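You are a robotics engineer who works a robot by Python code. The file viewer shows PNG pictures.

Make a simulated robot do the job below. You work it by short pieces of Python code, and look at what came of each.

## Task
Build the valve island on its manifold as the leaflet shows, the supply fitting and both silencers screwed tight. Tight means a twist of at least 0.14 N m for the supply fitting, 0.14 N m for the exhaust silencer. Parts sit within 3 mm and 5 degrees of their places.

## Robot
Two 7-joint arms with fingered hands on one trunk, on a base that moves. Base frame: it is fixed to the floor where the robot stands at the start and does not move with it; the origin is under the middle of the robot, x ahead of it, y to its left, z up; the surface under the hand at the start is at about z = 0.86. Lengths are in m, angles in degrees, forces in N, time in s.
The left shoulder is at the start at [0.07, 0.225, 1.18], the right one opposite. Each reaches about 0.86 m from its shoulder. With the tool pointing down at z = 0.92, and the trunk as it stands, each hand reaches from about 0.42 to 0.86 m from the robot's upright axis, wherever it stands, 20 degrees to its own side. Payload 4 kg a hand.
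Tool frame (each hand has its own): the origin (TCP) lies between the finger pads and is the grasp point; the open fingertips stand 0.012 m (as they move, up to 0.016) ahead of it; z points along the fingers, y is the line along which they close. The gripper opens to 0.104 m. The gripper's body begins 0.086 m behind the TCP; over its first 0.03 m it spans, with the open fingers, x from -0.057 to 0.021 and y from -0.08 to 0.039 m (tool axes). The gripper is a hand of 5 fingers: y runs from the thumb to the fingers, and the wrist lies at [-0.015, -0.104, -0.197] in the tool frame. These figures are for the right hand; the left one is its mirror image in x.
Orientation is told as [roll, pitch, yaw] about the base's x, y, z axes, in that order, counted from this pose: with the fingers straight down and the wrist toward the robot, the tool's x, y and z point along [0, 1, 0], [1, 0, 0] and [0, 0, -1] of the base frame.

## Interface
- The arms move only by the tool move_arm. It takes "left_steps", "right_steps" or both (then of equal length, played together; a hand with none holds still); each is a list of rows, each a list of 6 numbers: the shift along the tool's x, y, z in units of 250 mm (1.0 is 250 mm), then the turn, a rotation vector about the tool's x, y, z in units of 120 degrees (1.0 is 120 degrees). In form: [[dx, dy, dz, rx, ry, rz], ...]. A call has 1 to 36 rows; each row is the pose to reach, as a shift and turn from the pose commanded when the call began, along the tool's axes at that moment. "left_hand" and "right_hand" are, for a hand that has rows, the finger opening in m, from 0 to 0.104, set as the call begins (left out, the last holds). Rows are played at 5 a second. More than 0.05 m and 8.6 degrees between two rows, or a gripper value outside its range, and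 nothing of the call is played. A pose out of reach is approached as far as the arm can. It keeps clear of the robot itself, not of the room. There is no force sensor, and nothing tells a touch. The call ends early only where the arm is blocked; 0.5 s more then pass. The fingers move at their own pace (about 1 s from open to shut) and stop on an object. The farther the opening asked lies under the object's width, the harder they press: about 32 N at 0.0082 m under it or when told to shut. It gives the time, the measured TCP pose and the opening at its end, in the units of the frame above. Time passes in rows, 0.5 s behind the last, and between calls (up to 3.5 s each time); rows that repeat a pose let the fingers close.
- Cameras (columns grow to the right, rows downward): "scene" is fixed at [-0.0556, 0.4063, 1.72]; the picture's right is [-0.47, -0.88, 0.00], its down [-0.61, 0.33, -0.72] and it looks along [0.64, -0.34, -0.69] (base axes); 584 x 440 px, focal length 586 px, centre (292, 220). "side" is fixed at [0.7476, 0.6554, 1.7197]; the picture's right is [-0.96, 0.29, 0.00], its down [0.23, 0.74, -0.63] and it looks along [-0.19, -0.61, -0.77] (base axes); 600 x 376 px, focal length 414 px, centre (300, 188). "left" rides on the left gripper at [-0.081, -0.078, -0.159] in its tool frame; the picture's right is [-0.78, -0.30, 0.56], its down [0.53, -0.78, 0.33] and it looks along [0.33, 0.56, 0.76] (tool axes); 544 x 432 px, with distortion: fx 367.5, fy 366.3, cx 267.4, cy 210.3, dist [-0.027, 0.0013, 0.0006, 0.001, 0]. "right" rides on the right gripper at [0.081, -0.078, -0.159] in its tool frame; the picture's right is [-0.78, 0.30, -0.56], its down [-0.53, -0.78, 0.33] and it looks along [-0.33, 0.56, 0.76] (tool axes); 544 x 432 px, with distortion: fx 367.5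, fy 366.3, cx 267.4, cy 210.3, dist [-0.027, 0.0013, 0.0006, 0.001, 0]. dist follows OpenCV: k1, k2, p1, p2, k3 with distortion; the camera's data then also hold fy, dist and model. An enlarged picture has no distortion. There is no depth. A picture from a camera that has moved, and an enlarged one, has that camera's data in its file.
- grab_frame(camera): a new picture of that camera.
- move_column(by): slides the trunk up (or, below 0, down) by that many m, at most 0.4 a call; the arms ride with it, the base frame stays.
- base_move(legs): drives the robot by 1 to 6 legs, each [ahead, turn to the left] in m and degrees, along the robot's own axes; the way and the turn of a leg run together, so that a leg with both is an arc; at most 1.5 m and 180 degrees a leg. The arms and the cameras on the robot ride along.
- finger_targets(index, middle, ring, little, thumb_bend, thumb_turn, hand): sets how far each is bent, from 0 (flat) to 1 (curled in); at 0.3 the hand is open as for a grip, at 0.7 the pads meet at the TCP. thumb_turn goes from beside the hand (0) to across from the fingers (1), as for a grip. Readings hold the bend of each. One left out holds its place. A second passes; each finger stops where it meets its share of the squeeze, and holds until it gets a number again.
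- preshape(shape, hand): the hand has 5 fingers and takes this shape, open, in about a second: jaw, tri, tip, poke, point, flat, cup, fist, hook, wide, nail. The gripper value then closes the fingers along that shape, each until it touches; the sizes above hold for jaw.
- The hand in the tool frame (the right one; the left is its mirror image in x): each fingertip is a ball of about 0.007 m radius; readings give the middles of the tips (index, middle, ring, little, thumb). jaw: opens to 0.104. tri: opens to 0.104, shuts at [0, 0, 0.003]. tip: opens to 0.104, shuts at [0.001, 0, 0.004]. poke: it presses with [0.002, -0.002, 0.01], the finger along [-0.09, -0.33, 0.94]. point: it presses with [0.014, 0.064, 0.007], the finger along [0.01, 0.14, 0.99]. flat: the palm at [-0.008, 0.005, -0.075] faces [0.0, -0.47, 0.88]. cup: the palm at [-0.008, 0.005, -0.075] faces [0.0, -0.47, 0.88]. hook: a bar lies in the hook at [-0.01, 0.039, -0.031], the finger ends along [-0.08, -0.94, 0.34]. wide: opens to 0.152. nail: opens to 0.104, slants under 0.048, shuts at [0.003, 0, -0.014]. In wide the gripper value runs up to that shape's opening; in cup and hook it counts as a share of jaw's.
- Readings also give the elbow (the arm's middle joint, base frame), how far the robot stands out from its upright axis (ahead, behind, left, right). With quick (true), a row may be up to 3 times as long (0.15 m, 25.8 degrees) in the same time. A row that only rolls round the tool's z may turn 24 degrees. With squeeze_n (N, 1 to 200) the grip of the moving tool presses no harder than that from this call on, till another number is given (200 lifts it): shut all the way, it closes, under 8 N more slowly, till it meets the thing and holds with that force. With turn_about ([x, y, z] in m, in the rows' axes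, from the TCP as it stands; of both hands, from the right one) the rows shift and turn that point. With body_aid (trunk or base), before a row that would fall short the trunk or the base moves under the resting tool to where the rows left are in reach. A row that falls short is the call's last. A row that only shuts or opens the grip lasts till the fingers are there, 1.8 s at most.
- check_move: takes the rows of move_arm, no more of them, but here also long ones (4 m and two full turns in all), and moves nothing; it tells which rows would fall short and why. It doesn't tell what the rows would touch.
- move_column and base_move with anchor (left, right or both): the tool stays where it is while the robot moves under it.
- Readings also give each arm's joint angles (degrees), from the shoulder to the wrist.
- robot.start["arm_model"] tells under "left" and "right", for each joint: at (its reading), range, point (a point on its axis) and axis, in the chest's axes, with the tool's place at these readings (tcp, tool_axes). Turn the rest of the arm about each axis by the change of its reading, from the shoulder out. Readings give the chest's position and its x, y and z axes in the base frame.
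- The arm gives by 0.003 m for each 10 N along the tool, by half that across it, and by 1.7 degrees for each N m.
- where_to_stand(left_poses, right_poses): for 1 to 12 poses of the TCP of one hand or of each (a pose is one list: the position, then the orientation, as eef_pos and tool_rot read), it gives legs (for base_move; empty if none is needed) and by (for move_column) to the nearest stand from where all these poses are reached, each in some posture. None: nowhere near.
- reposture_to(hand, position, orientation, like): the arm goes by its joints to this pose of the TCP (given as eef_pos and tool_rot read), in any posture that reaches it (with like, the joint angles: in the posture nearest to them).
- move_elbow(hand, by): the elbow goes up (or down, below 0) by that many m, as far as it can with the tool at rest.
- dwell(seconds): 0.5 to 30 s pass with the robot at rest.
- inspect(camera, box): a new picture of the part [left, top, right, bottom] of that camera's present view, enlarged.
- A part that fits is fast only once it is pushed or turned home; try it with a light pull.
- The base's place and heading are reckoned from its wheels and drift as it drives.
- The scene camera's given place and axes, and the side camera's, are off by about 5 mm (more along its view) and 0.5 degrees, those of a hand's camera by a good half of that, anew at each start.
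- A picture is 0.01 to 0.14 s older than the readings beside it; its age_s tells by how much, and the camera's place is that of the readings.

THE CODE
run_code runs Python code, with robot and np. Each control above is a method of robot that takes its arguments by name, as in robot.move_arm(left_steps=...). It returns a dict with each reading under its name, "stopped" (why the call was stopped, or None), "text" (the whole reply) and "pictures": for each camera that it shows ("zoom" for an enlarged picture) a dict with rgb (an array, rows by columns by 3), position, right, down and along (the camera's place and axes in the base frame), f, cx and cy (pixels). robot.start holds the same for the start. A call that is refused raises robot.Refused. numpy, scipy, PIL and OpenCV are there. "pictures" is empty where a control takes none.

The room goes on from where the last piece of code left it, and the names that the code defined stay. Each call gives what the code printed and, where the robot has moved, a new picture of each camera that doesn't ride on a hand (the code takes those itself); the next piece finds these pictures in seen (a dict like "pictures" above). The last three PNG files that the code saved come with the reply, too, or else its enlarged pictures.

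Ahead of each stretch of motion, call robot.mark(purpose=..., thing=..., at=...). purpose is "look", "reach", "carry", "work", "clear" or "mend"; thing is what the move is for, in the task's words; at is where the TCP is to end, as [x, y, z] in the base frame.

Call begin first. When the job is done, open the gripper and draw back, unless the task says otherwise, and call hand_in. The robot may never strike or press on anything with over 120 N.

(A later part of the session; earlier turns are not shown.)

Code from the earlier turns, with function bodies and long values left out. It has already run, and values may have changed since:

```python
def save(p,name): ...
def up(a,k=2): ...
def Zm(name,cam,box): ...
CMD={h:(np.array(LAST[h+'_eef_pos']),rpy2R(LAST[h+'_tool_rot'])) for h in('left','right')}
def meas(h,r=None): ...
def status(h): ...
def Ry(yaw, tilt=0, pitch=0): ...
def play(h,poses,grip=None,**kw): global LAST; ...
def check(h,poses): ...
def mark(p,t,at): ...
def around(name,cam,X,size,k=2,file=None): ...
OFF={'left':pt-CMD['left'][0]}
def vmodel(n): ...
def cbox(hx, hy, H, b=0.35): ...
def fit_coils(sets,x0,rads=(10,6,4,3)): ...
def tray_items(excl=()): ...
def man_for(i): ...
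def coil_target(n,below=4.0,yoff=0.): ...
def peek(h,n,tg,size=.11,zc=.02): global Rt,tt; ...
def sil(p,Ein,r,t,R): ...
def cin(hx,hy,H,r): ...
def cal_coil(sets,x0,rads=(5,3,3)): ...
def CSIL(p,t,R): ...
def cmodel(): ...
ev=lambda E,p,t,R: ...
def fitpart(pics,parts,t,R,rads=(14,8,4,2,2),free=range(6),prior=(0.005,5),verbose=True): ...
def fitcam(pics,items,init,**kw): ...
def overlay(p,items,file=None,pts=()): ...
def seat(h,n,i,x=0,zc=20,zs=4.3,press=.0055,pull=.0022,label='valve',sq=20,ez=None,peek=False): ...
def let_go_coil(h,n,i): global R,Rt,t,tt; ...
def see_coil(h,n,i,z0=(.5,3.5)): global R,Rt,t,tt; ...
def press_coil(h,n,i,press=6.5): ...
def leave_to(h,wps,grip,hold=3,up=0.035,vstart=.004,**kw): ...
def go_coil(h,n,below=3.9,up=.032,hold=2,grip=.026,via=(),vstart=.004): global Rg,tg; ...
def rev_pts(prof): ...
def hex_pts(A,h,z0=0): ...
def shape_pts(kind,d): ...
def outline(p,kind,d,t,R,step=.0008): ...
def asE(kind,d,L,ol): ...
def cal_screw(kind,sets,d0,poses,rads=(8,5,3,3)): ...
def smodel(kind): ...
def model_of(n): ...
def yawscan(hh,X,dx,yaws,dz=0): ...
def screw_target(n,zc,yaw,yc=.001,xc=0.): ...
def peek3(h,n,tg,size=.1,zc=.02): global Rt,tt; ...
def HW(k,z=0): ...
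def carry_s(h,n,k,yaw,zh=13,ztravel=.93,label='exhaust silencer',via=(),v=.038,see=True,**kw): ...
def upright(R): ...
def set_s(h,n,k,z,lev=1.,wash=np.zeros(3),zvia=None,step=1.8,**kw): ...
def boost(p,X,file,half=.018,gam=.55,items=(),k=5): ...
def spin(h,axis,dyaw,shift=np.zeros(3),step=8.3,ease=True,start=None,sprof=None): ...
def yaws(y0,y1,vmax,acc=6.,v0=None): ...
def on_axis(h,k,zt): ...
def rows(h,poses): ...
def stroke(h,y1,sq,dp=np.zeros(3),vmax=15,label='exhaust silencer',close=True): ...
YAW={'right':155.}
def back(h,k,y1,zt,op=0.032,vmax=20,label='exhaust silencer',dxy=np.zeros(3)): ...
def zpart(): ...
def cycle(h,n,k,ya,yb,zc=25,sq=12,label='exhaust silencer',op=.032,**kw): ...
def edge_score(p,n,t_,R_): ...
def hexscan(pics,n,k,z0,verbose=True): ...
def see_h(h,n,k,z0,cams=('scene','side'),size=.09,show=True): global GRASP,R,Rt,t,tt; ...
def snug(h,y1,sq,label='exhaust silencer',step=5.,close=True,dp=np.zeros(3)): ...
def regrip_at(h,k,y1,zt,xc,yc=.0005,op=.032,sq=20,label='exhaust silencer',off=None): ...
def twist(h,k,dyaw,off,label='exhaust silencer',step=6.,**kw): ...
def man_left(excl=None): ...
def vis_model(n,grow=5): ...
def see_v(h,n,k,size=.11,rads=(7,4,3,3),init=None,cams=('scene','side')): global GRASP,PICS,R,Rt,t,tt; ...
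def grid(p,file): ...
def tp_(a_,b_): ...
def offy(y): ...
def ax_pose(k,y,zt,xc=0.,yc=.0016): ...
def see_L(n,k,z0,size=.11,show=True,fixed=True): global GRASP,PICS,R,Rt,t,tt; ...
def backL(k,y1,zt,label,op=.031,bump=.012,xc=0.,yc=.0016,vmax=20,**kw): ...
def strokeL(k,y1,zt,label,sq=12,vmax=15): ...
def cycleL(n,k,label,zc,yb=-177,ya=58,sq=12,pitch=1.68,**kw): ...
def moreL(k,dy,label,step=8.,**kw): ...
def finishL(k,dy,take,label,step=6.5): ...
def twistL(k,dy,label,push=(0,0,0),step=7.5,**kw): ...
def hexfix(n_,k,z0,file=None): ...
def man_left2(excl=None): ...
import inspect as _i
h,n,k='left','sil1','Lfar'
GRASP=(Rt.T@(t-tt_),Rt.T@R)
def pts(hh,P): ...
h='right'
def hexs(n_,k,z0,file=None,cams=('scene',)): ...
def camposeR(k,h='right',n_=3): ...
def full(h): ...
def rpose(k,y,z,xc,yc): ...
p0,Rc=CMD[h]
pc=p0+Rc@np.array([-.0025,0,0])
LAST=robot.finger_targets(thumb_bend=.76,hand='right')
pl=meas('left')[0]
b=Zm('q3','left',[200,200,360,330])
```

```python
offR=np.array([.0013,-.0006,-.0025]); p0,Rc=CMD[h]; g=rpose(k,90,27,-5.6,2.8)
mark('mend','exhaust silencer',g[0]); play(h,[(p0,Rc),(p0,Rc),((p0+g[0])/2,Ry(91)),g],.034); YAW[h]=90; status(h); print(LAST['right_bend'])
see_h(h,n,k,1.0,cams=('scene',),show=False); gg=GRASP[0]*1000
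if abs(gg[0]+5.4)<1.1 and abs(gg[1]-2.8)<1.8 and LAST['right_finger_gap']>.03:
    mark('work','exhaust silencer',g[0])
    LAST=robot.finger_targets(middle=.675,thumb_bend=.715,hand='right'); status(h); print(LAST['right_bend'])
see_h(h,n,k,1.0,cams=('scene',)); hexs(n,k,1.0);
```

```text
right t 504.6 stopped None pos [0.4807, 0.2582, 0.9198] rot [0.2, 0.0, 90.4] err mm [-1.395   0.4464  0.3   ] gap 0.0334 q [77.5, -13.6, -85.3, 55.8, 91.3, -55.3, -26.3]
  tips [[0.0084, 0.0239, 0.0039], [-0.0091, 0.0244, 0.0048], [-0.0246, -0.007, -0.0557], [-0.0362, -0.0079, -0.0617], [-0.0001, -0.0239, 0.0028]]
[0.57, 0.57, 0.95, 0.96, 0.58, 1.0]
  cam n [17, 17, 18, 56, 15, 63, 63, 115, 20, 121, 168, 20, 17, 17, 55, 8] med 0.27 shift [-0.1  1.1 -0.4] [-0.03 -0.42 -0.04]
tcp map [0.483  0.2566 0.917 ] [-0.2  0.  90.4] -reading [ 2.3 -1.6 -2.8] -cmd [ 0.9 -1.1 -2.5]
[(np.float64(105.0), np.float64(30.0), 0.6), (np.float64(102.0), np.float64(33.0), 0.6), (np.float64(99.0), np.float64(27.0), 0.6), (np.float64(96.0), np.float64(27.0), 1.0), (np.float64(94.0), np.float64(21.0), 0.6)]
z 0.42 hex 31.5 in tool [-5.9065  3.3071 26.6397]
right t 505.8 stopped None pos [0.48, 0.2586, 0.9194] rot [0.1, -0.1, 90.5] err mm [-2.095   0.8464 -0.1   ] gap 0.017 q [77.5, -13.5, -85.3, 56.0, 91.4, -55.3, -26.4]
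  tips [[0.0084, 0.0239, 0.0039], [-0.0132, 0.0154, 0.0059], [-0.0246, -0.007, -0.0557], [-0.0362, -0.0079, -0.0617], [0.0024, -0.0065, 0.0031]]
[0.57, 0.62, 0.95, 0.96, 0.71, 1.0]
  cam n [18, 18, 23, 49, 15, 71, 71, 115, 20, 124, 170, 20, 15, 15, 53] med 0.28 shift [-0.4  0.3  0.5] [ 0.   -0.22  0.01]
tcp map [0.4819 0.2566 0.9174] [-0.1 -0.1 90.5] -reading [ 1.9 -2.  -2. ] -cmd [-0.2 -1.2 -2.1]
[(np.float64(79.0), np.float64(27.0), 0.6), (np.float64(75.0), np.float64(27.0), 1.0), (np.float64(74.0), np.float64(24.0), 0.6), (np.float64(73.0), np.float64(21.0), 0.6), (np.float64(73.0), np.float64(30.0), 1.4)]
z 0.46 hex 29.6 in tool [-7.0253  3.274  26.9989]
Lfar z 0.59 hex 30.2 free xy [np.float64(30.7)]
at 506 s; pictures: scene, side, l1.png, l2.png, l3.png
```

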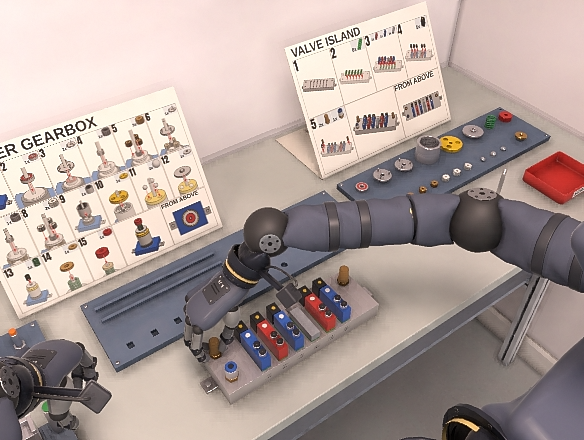

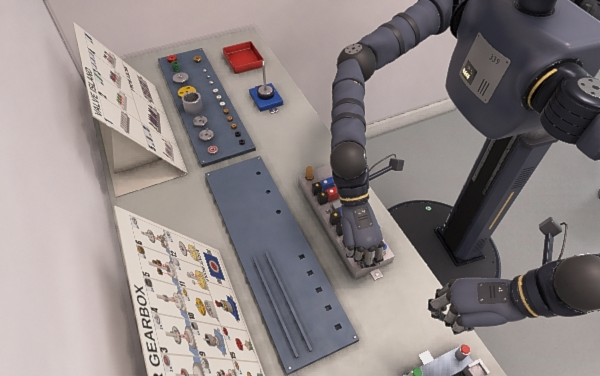

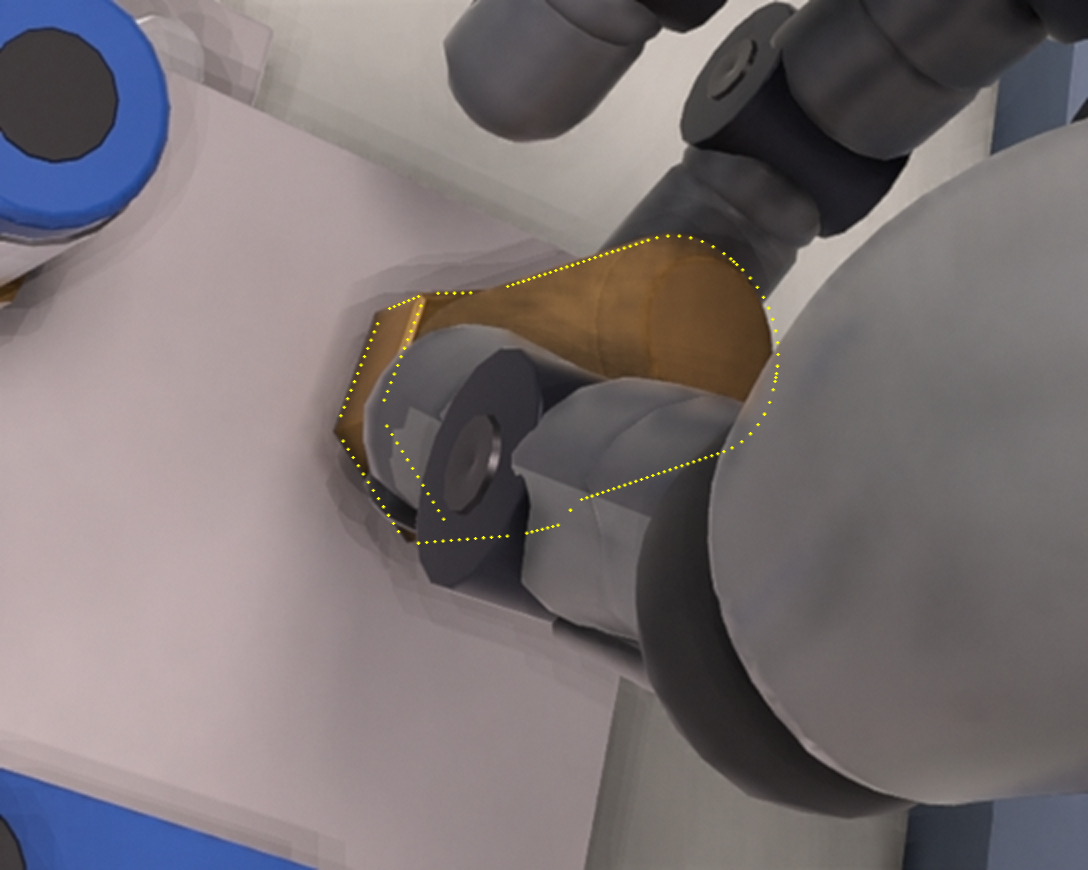

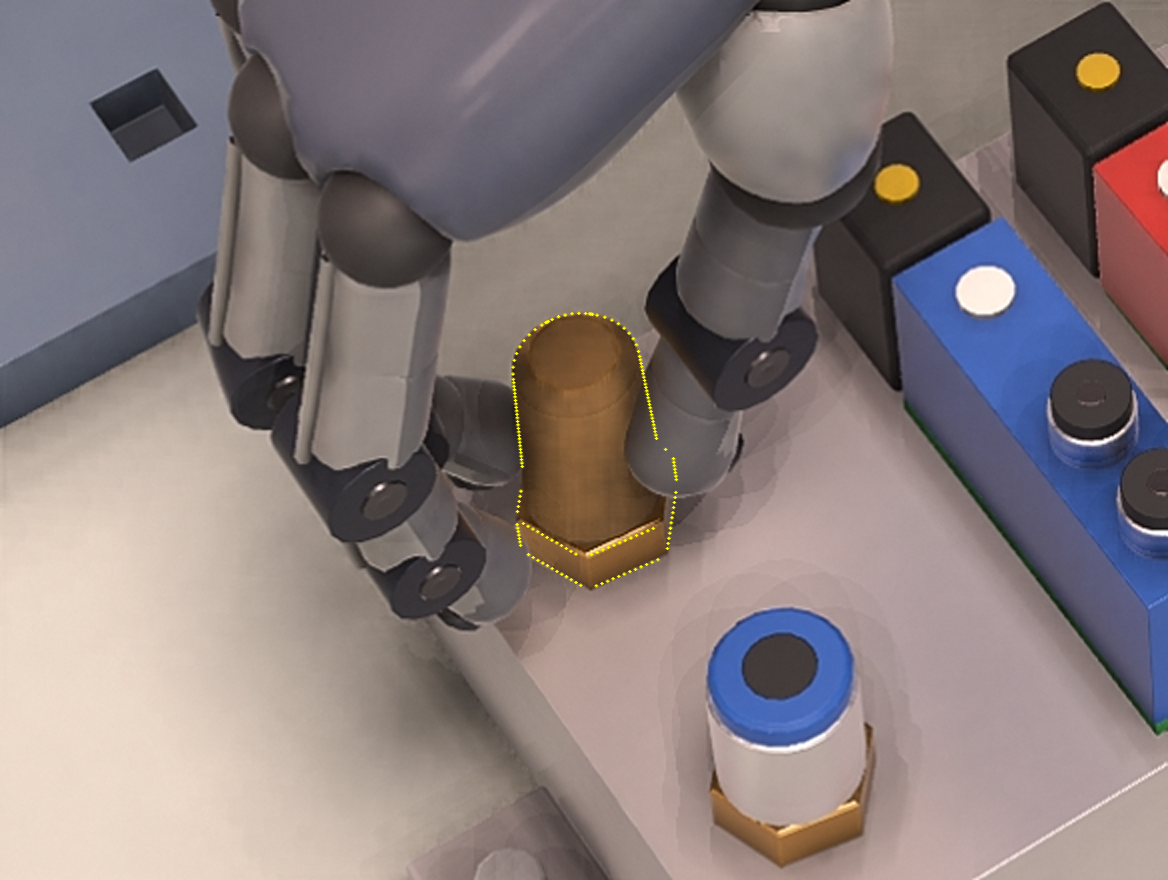

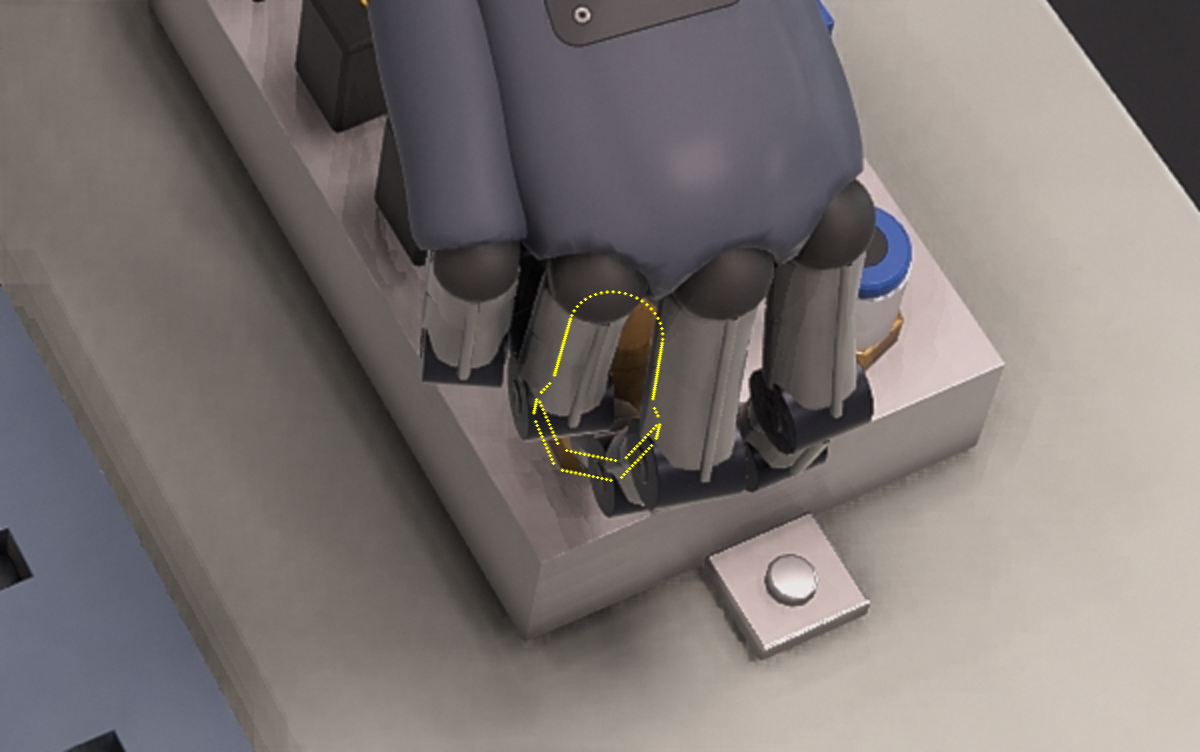

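```python
ps=[rpose(k,y,27,x,yc) for y,x,yc in [(82,-6.2,3.),(74,-7.6,3.4),(66,-9.4,3.8),(58,-11.,4.)]]; c=check(h,ps); assert c.startswith('every row'),c
mark('work','exhaust silencer',ps[-1][0]); play(h,ps); YAW[h]=58; status(h); print(LAST['right_bend'])
see_h(h,n,k,1.0,cams=('scene',)); hexs(n,k,1.0);
```

```text
right t 507.0 stopped None pos [0.4757, 0.2653, 0.9203] rot [0.0, -0.3, 58.2] err mm [-0.5468  2.3095  0.8   ] gap 0.0161 q [80.0, -11.9, -92.1, 70.2, 62.6, -53.3, 30.8]
  tips [[0.0084, 0.0239, 0.0039], [-0.0134, 0.0162, 0.007], [-0.0246, -0.007, -0.0557], [-0.0362, -0.0079, -0.0617], [-0.0003, -0.0055, 0.002]]
[0.57, 0.61, 0.95, 0.96, 0.71, 1.0]
  cam n [26, 26, 53, 11, 61, 61, 38, 72, 155, 20] med 0.25 shift [-0.5 -1.   0.1] [-0.22 -0.31 -0.05]
tcp map [0.4774 0.262  0.9181] [-0.4 -0.3 58.1] -reading [ 1.7 -3.3 -2.2] -cmd [ 1.1 -0.9 -1.4]
[(np.float64(78.0), np.float64(33.0), 0.6), (np.float64(73.0), np.float64(30.0), 0.6), (np.float64(71.0), np.float64(36.0), 0.6), (np.float64(68.0), np.float64(24.0), 0.6), (np.float64(68.0), np.float64(30.0), 1.4)]
z 0.15 hex 31.6 in tool [-10.7746   4.2088  28.0143]
Lfar z 0.44 hex 31.1 free xy [np.float64(31.4)]
at 507 s; pictures: scene, side, l1.png, l2.png, l3.png
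```

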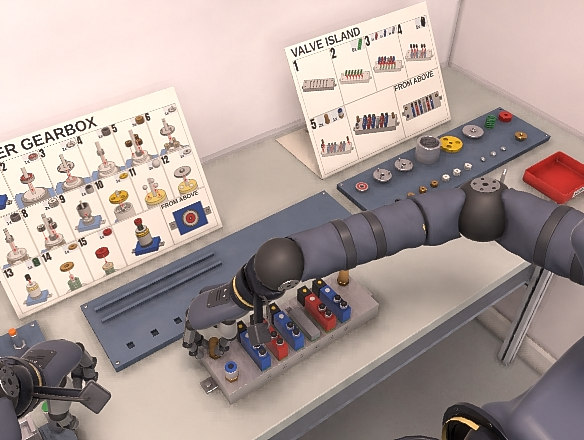

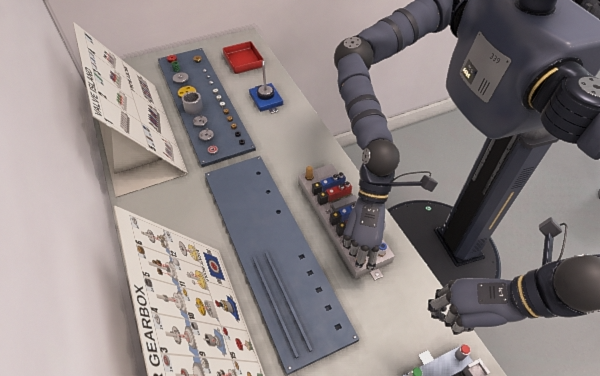

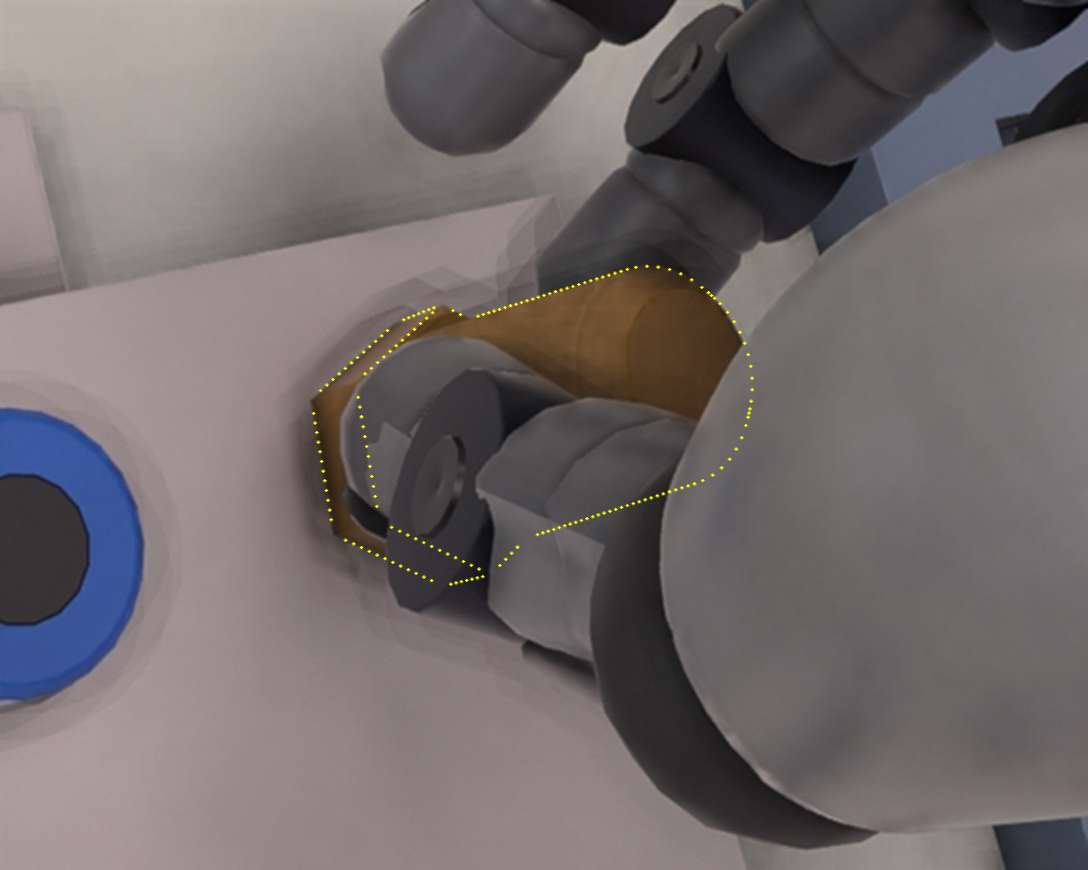

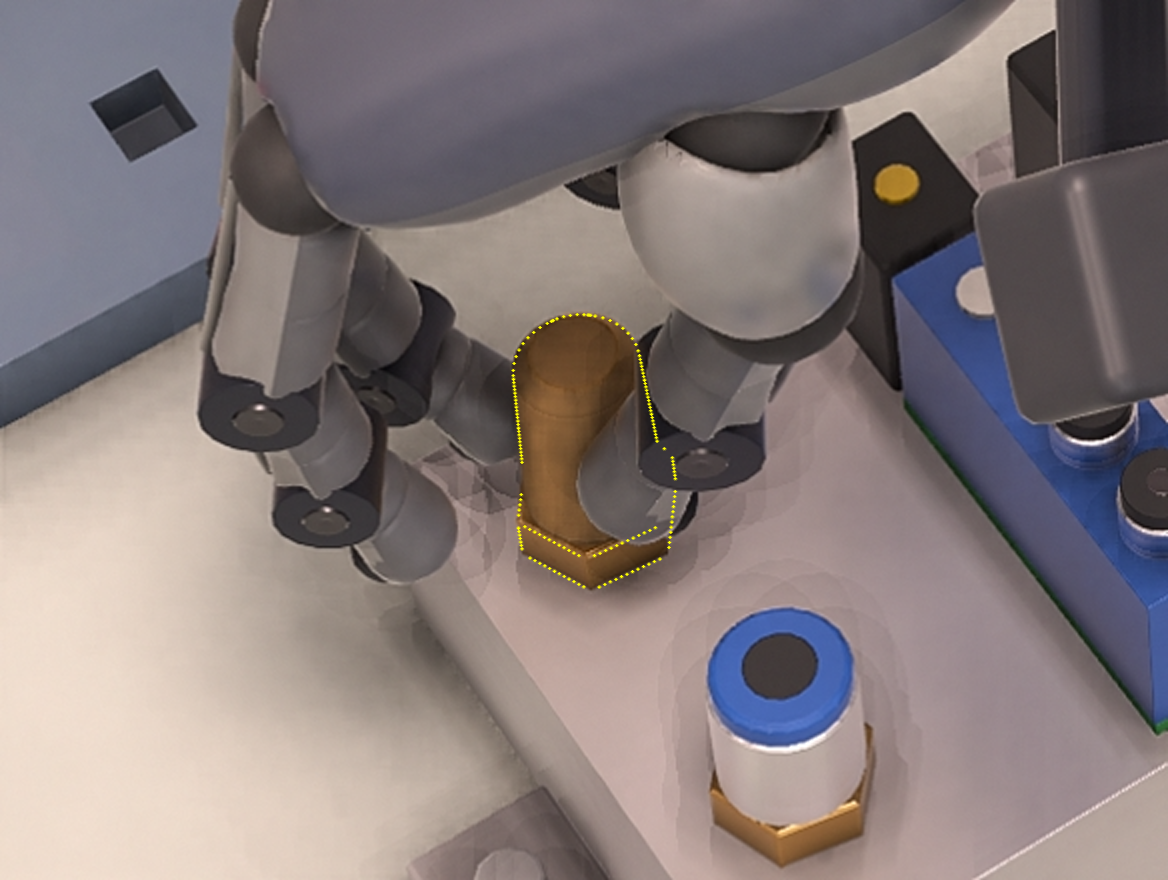

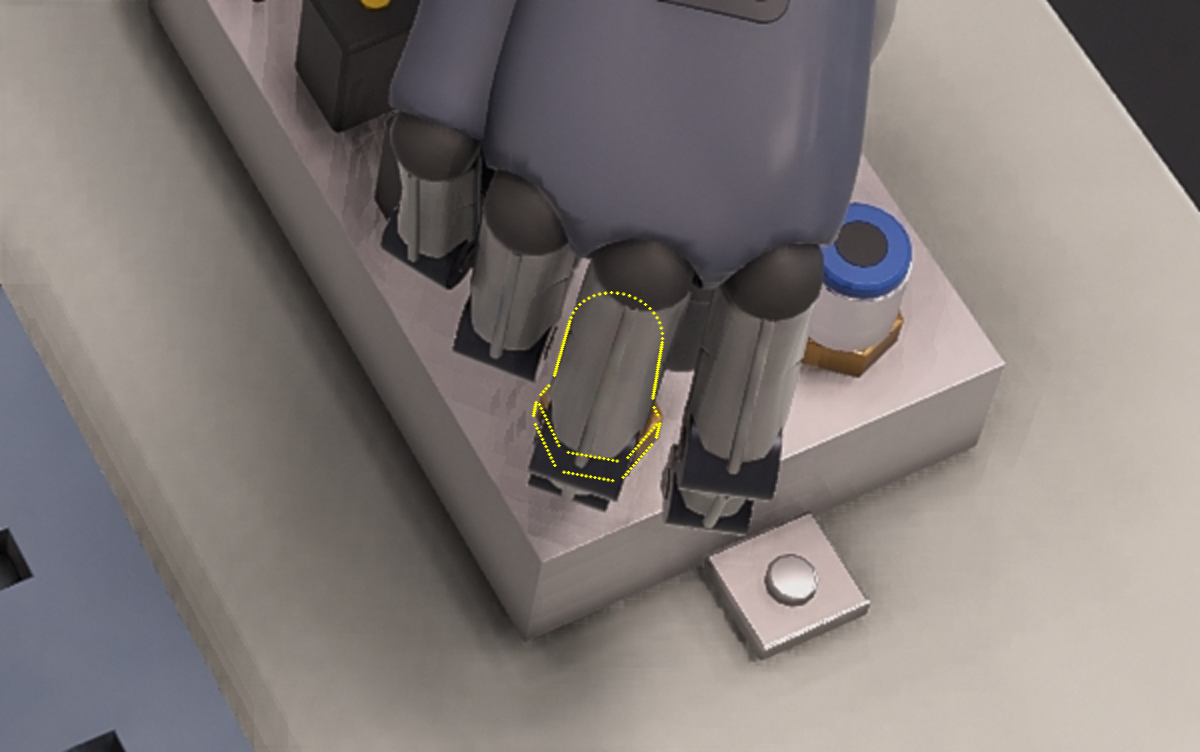

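```python
ps=[rpose(k,y,27,x,yc) for y,x,yc in [(52,-9.6,4.),(47,-8.3,4.)]]; c=check(h,ps); assert c.startswith('every row'),c
mark('work','exhaust silencer',ps[-1][0]); play(h,ps); YAW[h]=47; status(h); print(LAST['right_bend'])
see_h(h,n,k,1.0,cams=('scene',),show=False)
LAST=robot.finger_targets(middle=.70,hand='right'); status(h); print(LAST['right_bend'])
see_h(h,n,k,1.0,cams=('scene',)); hexs(n,k,1.0);
```

```text
right t 507.8 stopped None pos [0.4766, 0.2688, 0.9192] rot [0.0, -0.3, 47.9] err mm [-2.2967  5.5112 -0.3   ] gap 0.009 q [80.2, -13.7, -92.8, 70.6, 55.5, -57.8, 45.4]
  tips [[0.0084, 0.0239, 0.0039], [-0.0117, 0.0147, 0.0062], [-0.0246, -0.007, -0.0557], [-0.0362, -0.0079, -0.0617], [0.003, 0.0009, 0.0008]]
[0.57, 0.63, 0.95, 0.96, 0.75, 1.0]
  cam n [27, 27, 40, 70, 20, 53, 53, 22, 70, 169, 20] med 0.19 shift [0.3 0.3 0.2] [-0.32 -0.07 -0.2 ]
tcp map [0.4789 0.2665 0.9171] [-0.3 -0.1 47.7] -reading [ 2.3 -2.3 -2.1] -cmd [ 0.   3.2 -2.4]
[(np.float64(100.0), np.float64(33.0), 0.6), (np.float64(96.0), np.float64(30.0), 0.6), (np.float64(90.0), np.float64(30.0), 1.0), (np.float64(88.0), np.float64(36.0), 0.6), (np.float64(84.0), np.float64(33.0), 1.0)]
z 0.39 hex 32.5 in tool [-11.7491   1.859   26.7582]
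right t 509.1 stopped None pos [0.4778, 0.2673, 0.92] rot [-0.2, -0.2, 47.6] err mm [-1.0967  4.0112  0.5   ] gap 0.0001 q [80.2, -13.6, -92.8, 70.6, 55.5, -57.9, 45.4]
  tips [[0.0092, 0.0247, 0.0038], [-0.0113, 0.0149, 0.0069], [-0.0246, -0.007, -0.0557], [-0.0362, -0.0079, -0.0617], [0.0042, 0.0146, -0.0065]]
[0.57, 0.62, 0.95, 0.96, 0.78, 1.0]
  cam n [27, 27, 33, 54, 16, 52, 52, 24, 78, 166, 20] med 0.19 shift [ 0.6 -0.1 -1. ] [-0.2  -0.08 -0.05]
tcp map [0.4806 0.2647 0.9168] [-0.4 -0.1 47.5] -reading [ 2.8 -2.6 -3.2] -cmd [ 1.7  1.5 -2.7]
[(np.float64(113.0), np.float64(33.0), 0.6), (np.float64(111.0), np.float64(36.0), 1.0), (np.float64(111.0), np.float64(30.0), 0.6), (np.float64(109.0), np.float64(36.0), 0.6), (np.float64(105.0), np.float64(33.0), 1.0)]
z 0.51 hex 32.7 in tool [-9.2707  2.1021 26.3703]
Lfar z 0.53 hex 32.6 free xy [np.float64(32.7)]
at 509 s; pictures: scene, side, l1.png, l2.png, l3.png
```

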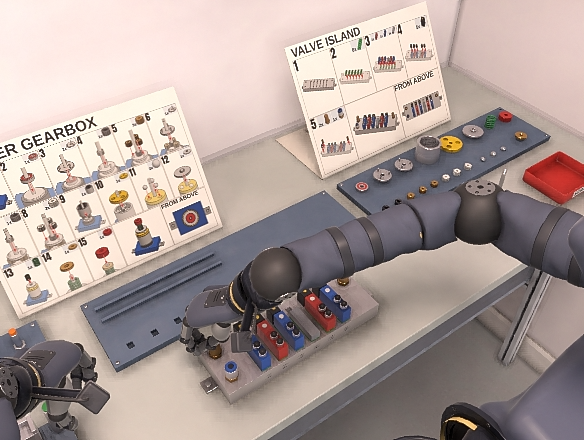

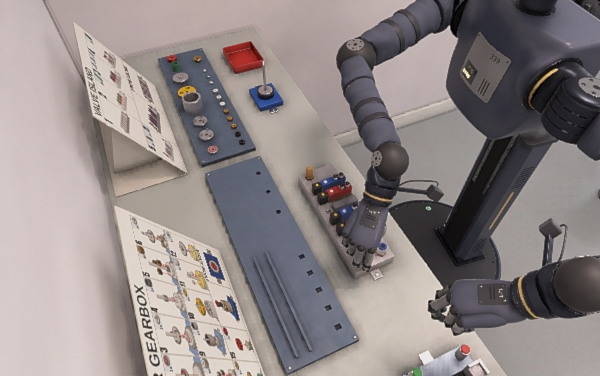

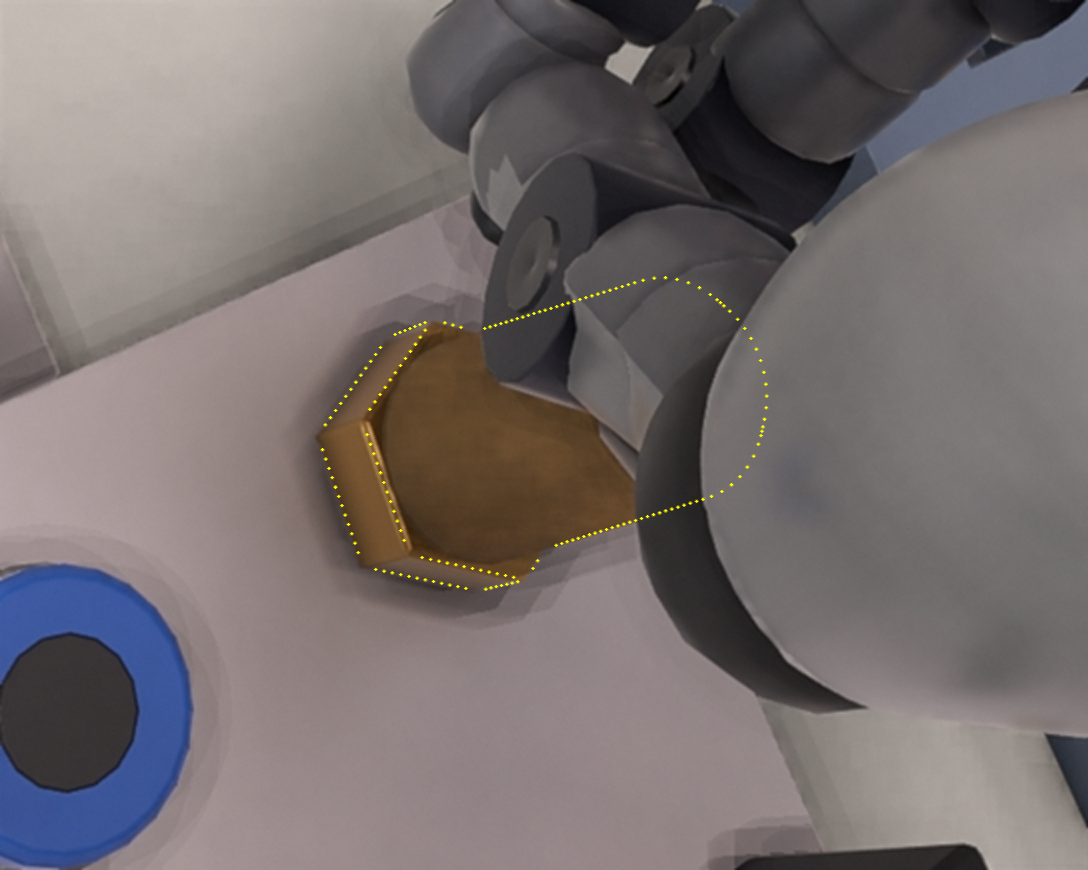

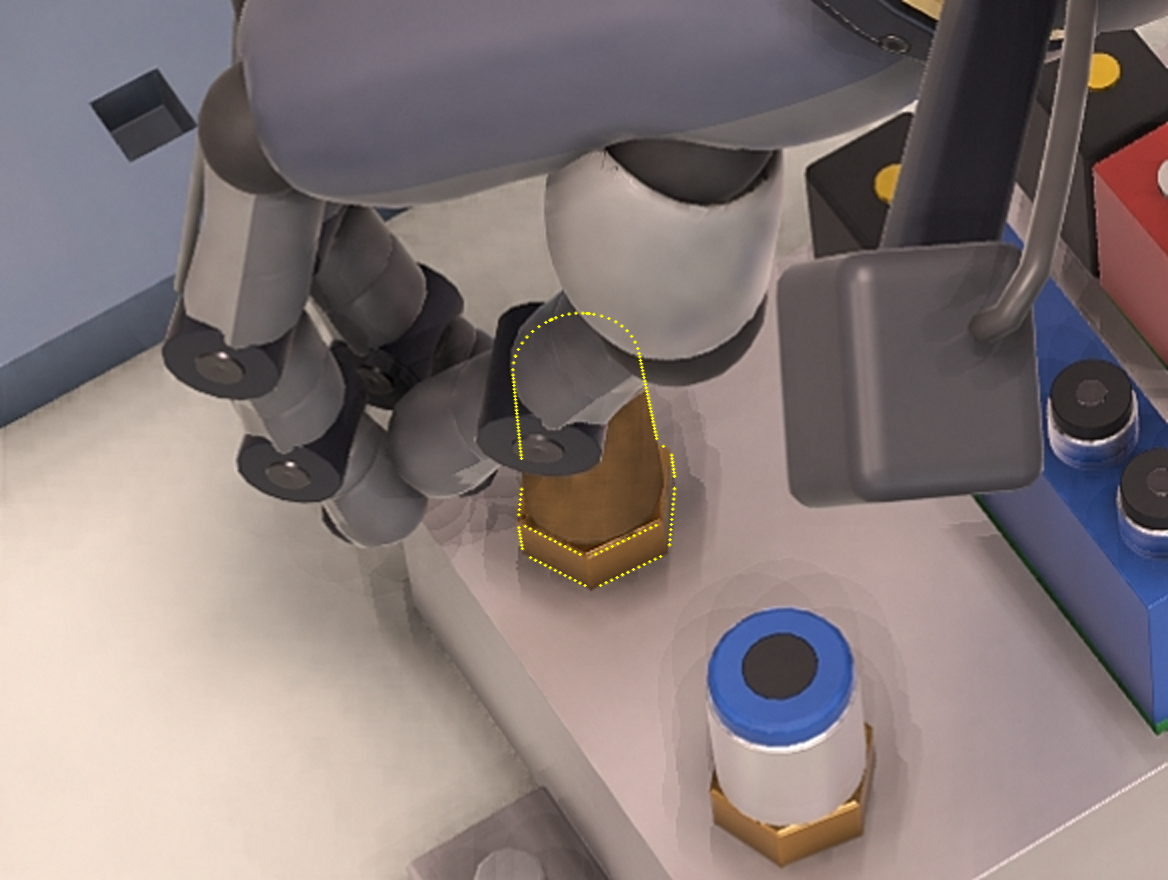

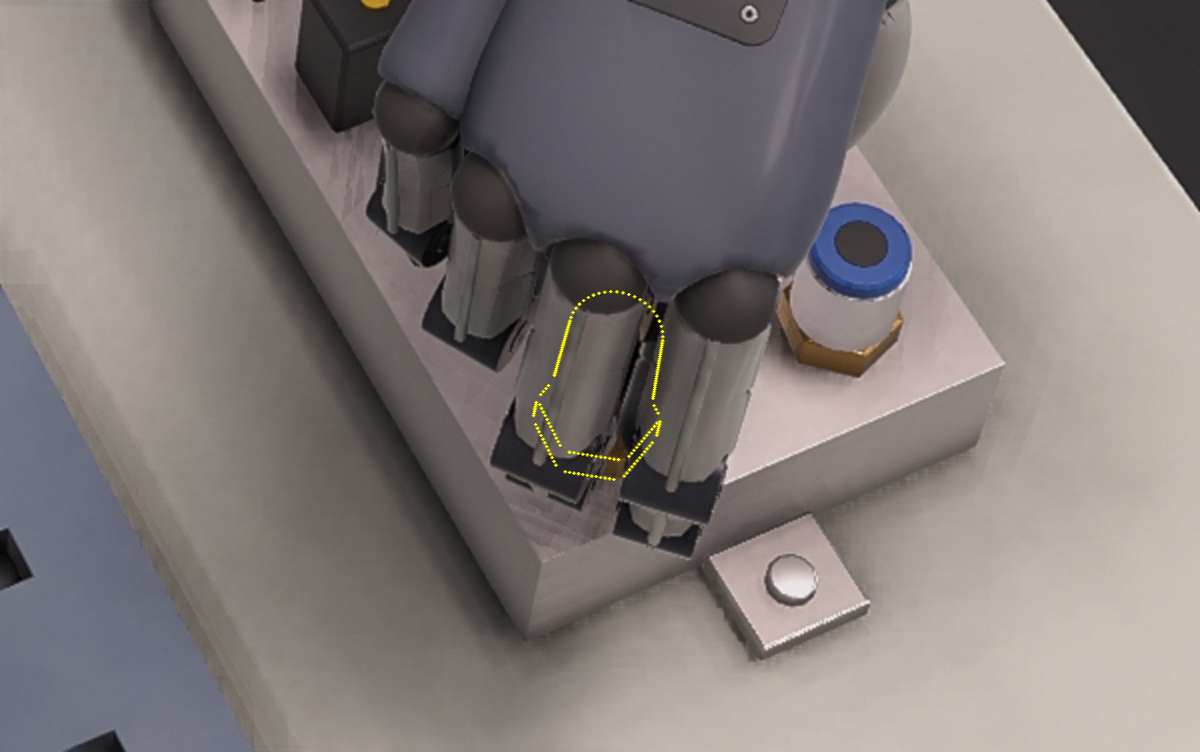

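```python
ps=[rpose(k,47,27,x,3.5) for x in (-6.,-4.,-2.5)]; mark('mend','exhaust silencer',ps[-1][0])
LAST=robot.finger_targets(thumb_bend=.60,hand='right'); status(h); print(LAST['right_bend'])
see_h(h,n,k,1.0,cams=('scene',),show=False)
if LAST['right_bend'][4]<.64:
    mark('work','exhaust silencer',ps[-1][0]); play(h,ps); status(h); print(LAST['right_bend'])
see_h(h,n,k,1.0,cams=('scene',)); hexs(n,k,1.0);
```

```text
right t 510.2 stopped None pos [0.478, 0.2648, 0.9181] rot [-0.2, 0.0, 47.2] err mm [-0.8967  1.5112 -1.4   ] gap 0.0238 q [80.2, -13.5, -92.9, 70.9, 55.3, -58.3, 45.9]
  tips [[0.0092, 0.0247, 0.0038], [-0.0108, 0.0182, 0.0076], [-0.0246, -0.007, -0.0557], [-0.0362, -0.0079, -0.0617], [-0.0003, -0.0127, 0.0017]]
[0.57, 0.59, 0.95, 0.96, 0.63, 1.0]
  cam n [22, 22, 68, 20, 55, 55, 8, 69, 166, 20] med 0.18 shift [-0.6 -0.1  0.7] [-0.14 -0.   -0.06]
tcp map [0.4798 0.2622 0.9163] [-0.3  0.1 47.1] -reading [ 1.8 -2.6 -1.8] -cmd [ 0.9 -1.1 -3.2]
[(np.float64(75.0), np.float64(24.0), 0.6), (np.float64(74.0), np.float64(27.0), 1.0), (np.float64(72.0), np.float64(27.0), 0.6), (np.float64(72.0), np.float64(39.0), 1.0), (np.float64(72.0), np.float64(36.0), 0.6)]
z 0.2 hex 31.1 in tool [-8.1565  4.6905 26.1512]
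right t 511.8 stopped None pos [0.4828, 0.261, 0.9186] rot [-0.2, 0.0, 47.2] err mm [-0.6796  1.3011 -0.9   ] gap 0.022 q [80.2, -12.9, -92.6, 70.7, 55.7, -58.1, 45.0]
  tips [[0.0092, 0.0247, 0.0038], [-0.011, 0.0163, 0.0067], [-0.0246, -0.007, -0.0557], [-0.0362, -0.0079, -0.0617], [0.0014, -0.0119, 0.002]]
[0.57, 0.61, 0.95, 0.96, 0.63, 1.0]
  cam n [22, 22, 64, 14, 54, 54, 18, 86, 165, 20] med 0.21 shift [-0.4 -0.3  1.1] [-0.26 -0.14 -0.06]
tcp map [0.4845 0.2582 0.9174] [-0.5  0.1 47.1] -reading [ 1.7 -2.8 -1.2] -cmd [ 1.1 -1.5 -2.1]
[(np.float64(83.0), np.float64(33.0), 0.6), (np.float64(81.0), np.float64(30.0), 0.6), (np.float64(80.0), np.float64(27.0), 0.6), (np.float64(80.0), np.float64(24.0), 0.6), (np.float64(79.0), np.float64(27.0), 1.4)]
z 0.24 hex 31.6 in tool [-1.8155  4.3833 27.1822]
Lfar z 0.51 hex 29.7 free xy [np.float64(31.9)]
at 512 s; pictures: scene, side, l1.png, l2.png, l3.png
```

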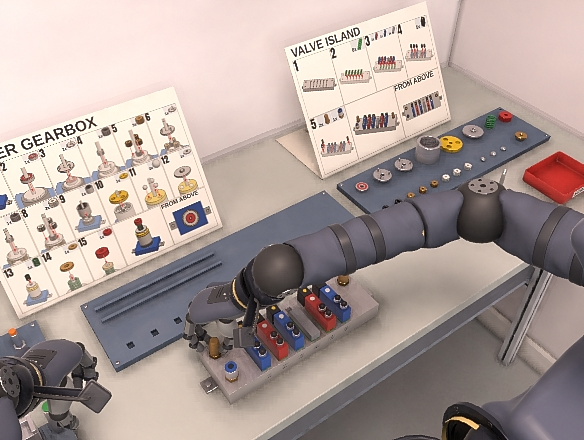

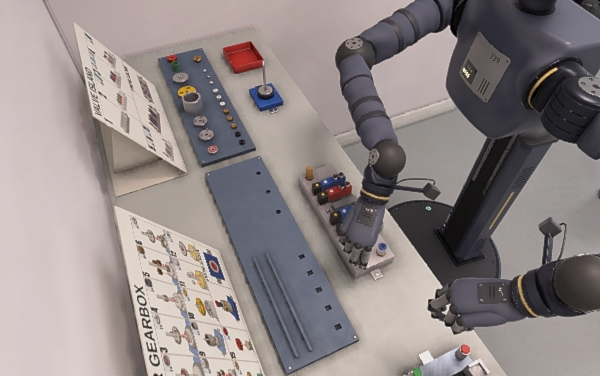

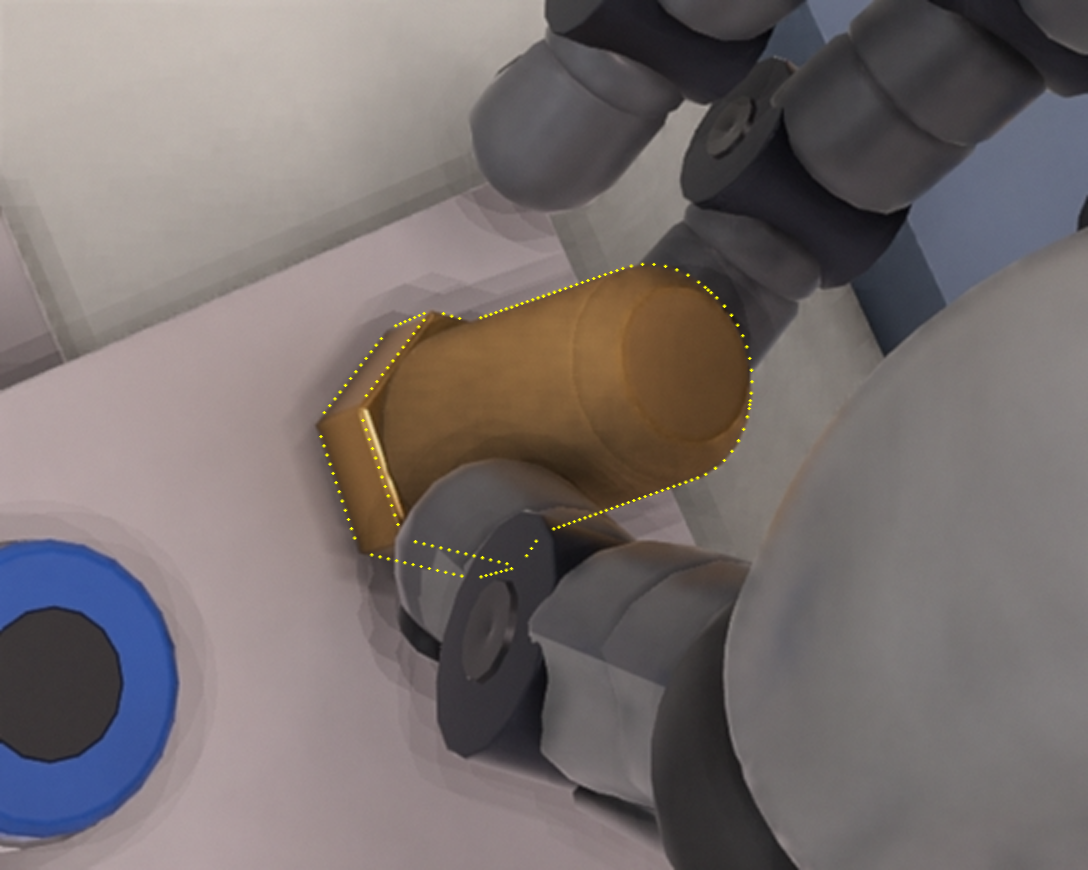

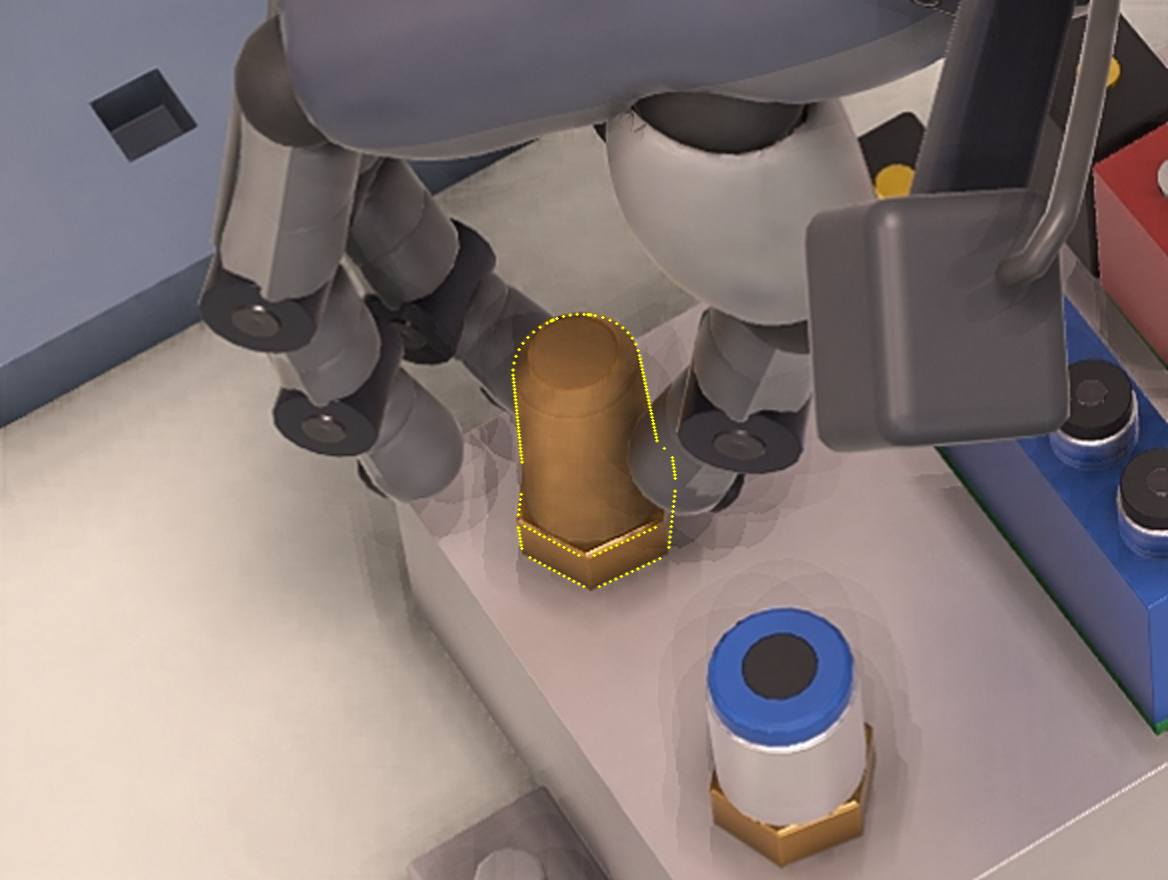

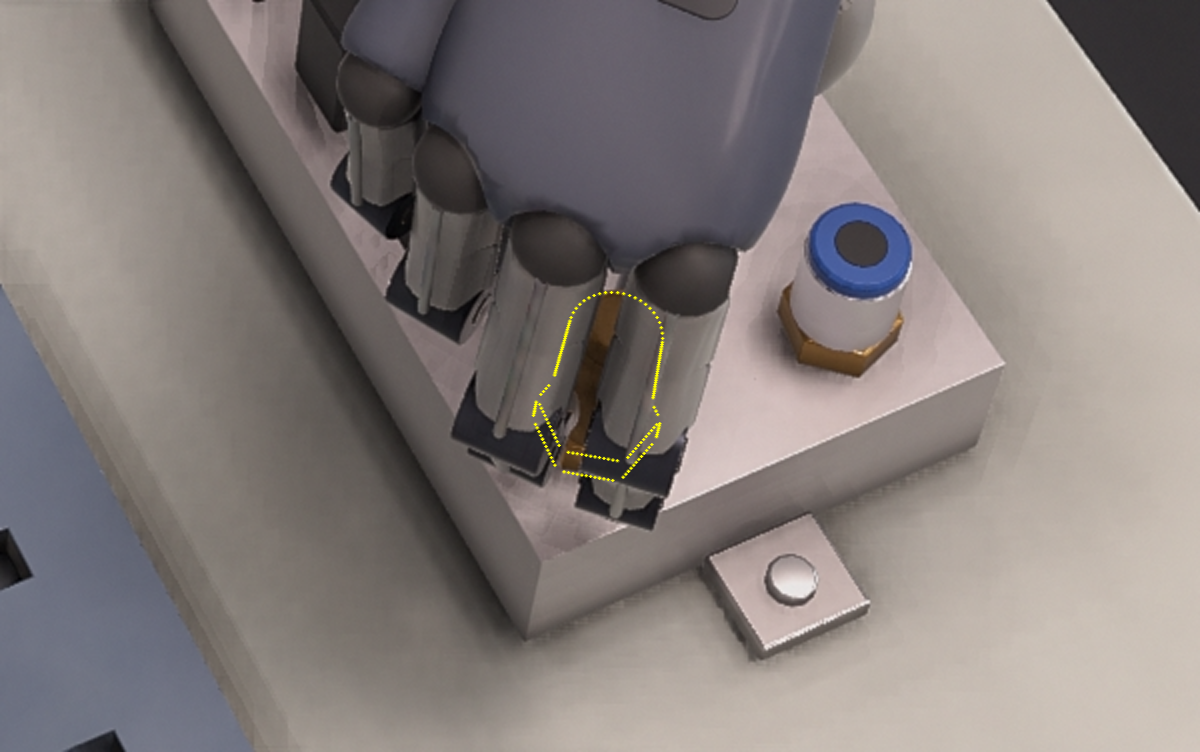

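```python
offR=np.array([.0011,-.0013,-.0023]); p0,Rc=CMD[h]; g=rpose(k,55,27,-5.0,2.6)
mark('mend','exhaust silencer',g[0]); play(h,[(p0,Rc),((p0+g[0])/2,Ry(51)),g],.034); YAW[h]=55; status(h); print(LAST['right_bend'])
see_h(h,n,k,1.0,cams=('scene',),show=False); gg=GRASP[0]*1000; FREE=OFF[h].copy()
if abs(gg[0]+5.0)<1.1 and abs(gg[1]-2.6)<1.8 and LAST['right_finger_gap']>.03:
    mark('work','exhaust silencer',g[0])
    LAST=robot.finger_targets(middle=.69,thumb_bend=.70,hand='right'); status(h); print(LAST['right_bend'])
see_h(h,n,k,1.0,cams=('scene',)); print('give in tool',CMD[h][1].T@(OFF[h]-FREE)*1000); hexs(n,k,1.0);
```

```text
right t 512.9 stopped None pos [0.4795, 0.2633, 0.9207] rot [-0.2, 0.0, 55.0] err mm [-2.8079  1.3083  1.4   ] gap 0.0337 q [79.8, -12.4, -91.7, 69.5, 60.6, -55.0, 34.1]
  tips [[0.0092, 0.0266, 0.004], [-0.0095, 0.0242, 0.0054], [-0.0246, -0.007, -0.0557], [-0.0362, -0.0079, -0.0617], [0.0001, -0.0224, 0.0029]]
[0.55, 0.56, 0.95, 0.96, 0.58, 1.0]
  cam n [27, 27, 54, 11, 60, 60, 16, 79, 154, 20] med 0.21 shift [ 1.2  0.5 -0.7] [-0.23 -0.04 -0.04]
tcp map [0.4827 0.2611 0.918 ] [-0.4  0.2 55. ] -reading [ 3.2 -2.2 -2.7] -cmd [ 0.4 -0.8 -1.3]
[(np.float64(97.0), np.float64(30.0), 0.6), (np.float64(96.0), np.float64(36.0), 0.6), (np.float64(93.0), np.float64(39.0), 1.0), (np.float64(93.0), np.float64(36.0), 1.0), (np.float64(92.0), np.float64(33.0), 1.4)]
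z 0.12 hex 32.7 in tool [-5.6283  2.6938 27.9415]
right t 514.1 stopped None pos [0.4791, 0.2624, 0.9204] rot [-0.4, -0.2, 55.5] err mm [-3.2079  0.4083  1.1   ] gap 0.0201 q [79.8, -12.4, -91.6, 69.4, 60.8, -54.8, 33.4]
  tips [[0.0082, 0.0236, 0.004], [-0.0111, 0.0141, 0.0074], [-0.0246, -0.007, -0.0557], [-0.0362, -0.0079, -0.0617], [0.0018, -0.0101, 0.0039]]
[0.56, 0.62, 0.95, 0.96, 0.71, 1.0]
  cam n [23, 23, 53, 11, 56, 56, 44, 93, 153, 20] med 0.23 shift [1.1 1.2 0.7] [-0.21 -0.07 -0.12]
tcp map [0.4826 0.2611 0.919 ] [-0.6 -0.1 55.4] -reading [ 3.5 -1.3 -1.4] -cmd [ 0.3 -0.9 -0.3]
[(np.float64(91.0), np.float64(33.0), 0.6), (np.float64(82.0), np.float64(30.0), 0.6), (np.float64(78.0), np.float64(36.0), 0.6), (np.float64(77.0), np.float64(36.0), 1.0), (np.float64(74.0), np.float64(39.0), 1.0)]
z 0.33 hex 31.6 in tool [-5.6006  2.6385 28.6903]
give in tool [ 0.0631 -0.1    -0.9203]
Lfar z 0.54 hex 30.2 free xy [np.float64(31.4)]
at 514 s; pictures: scene, side, l1.png, l2.png, l3.png
```

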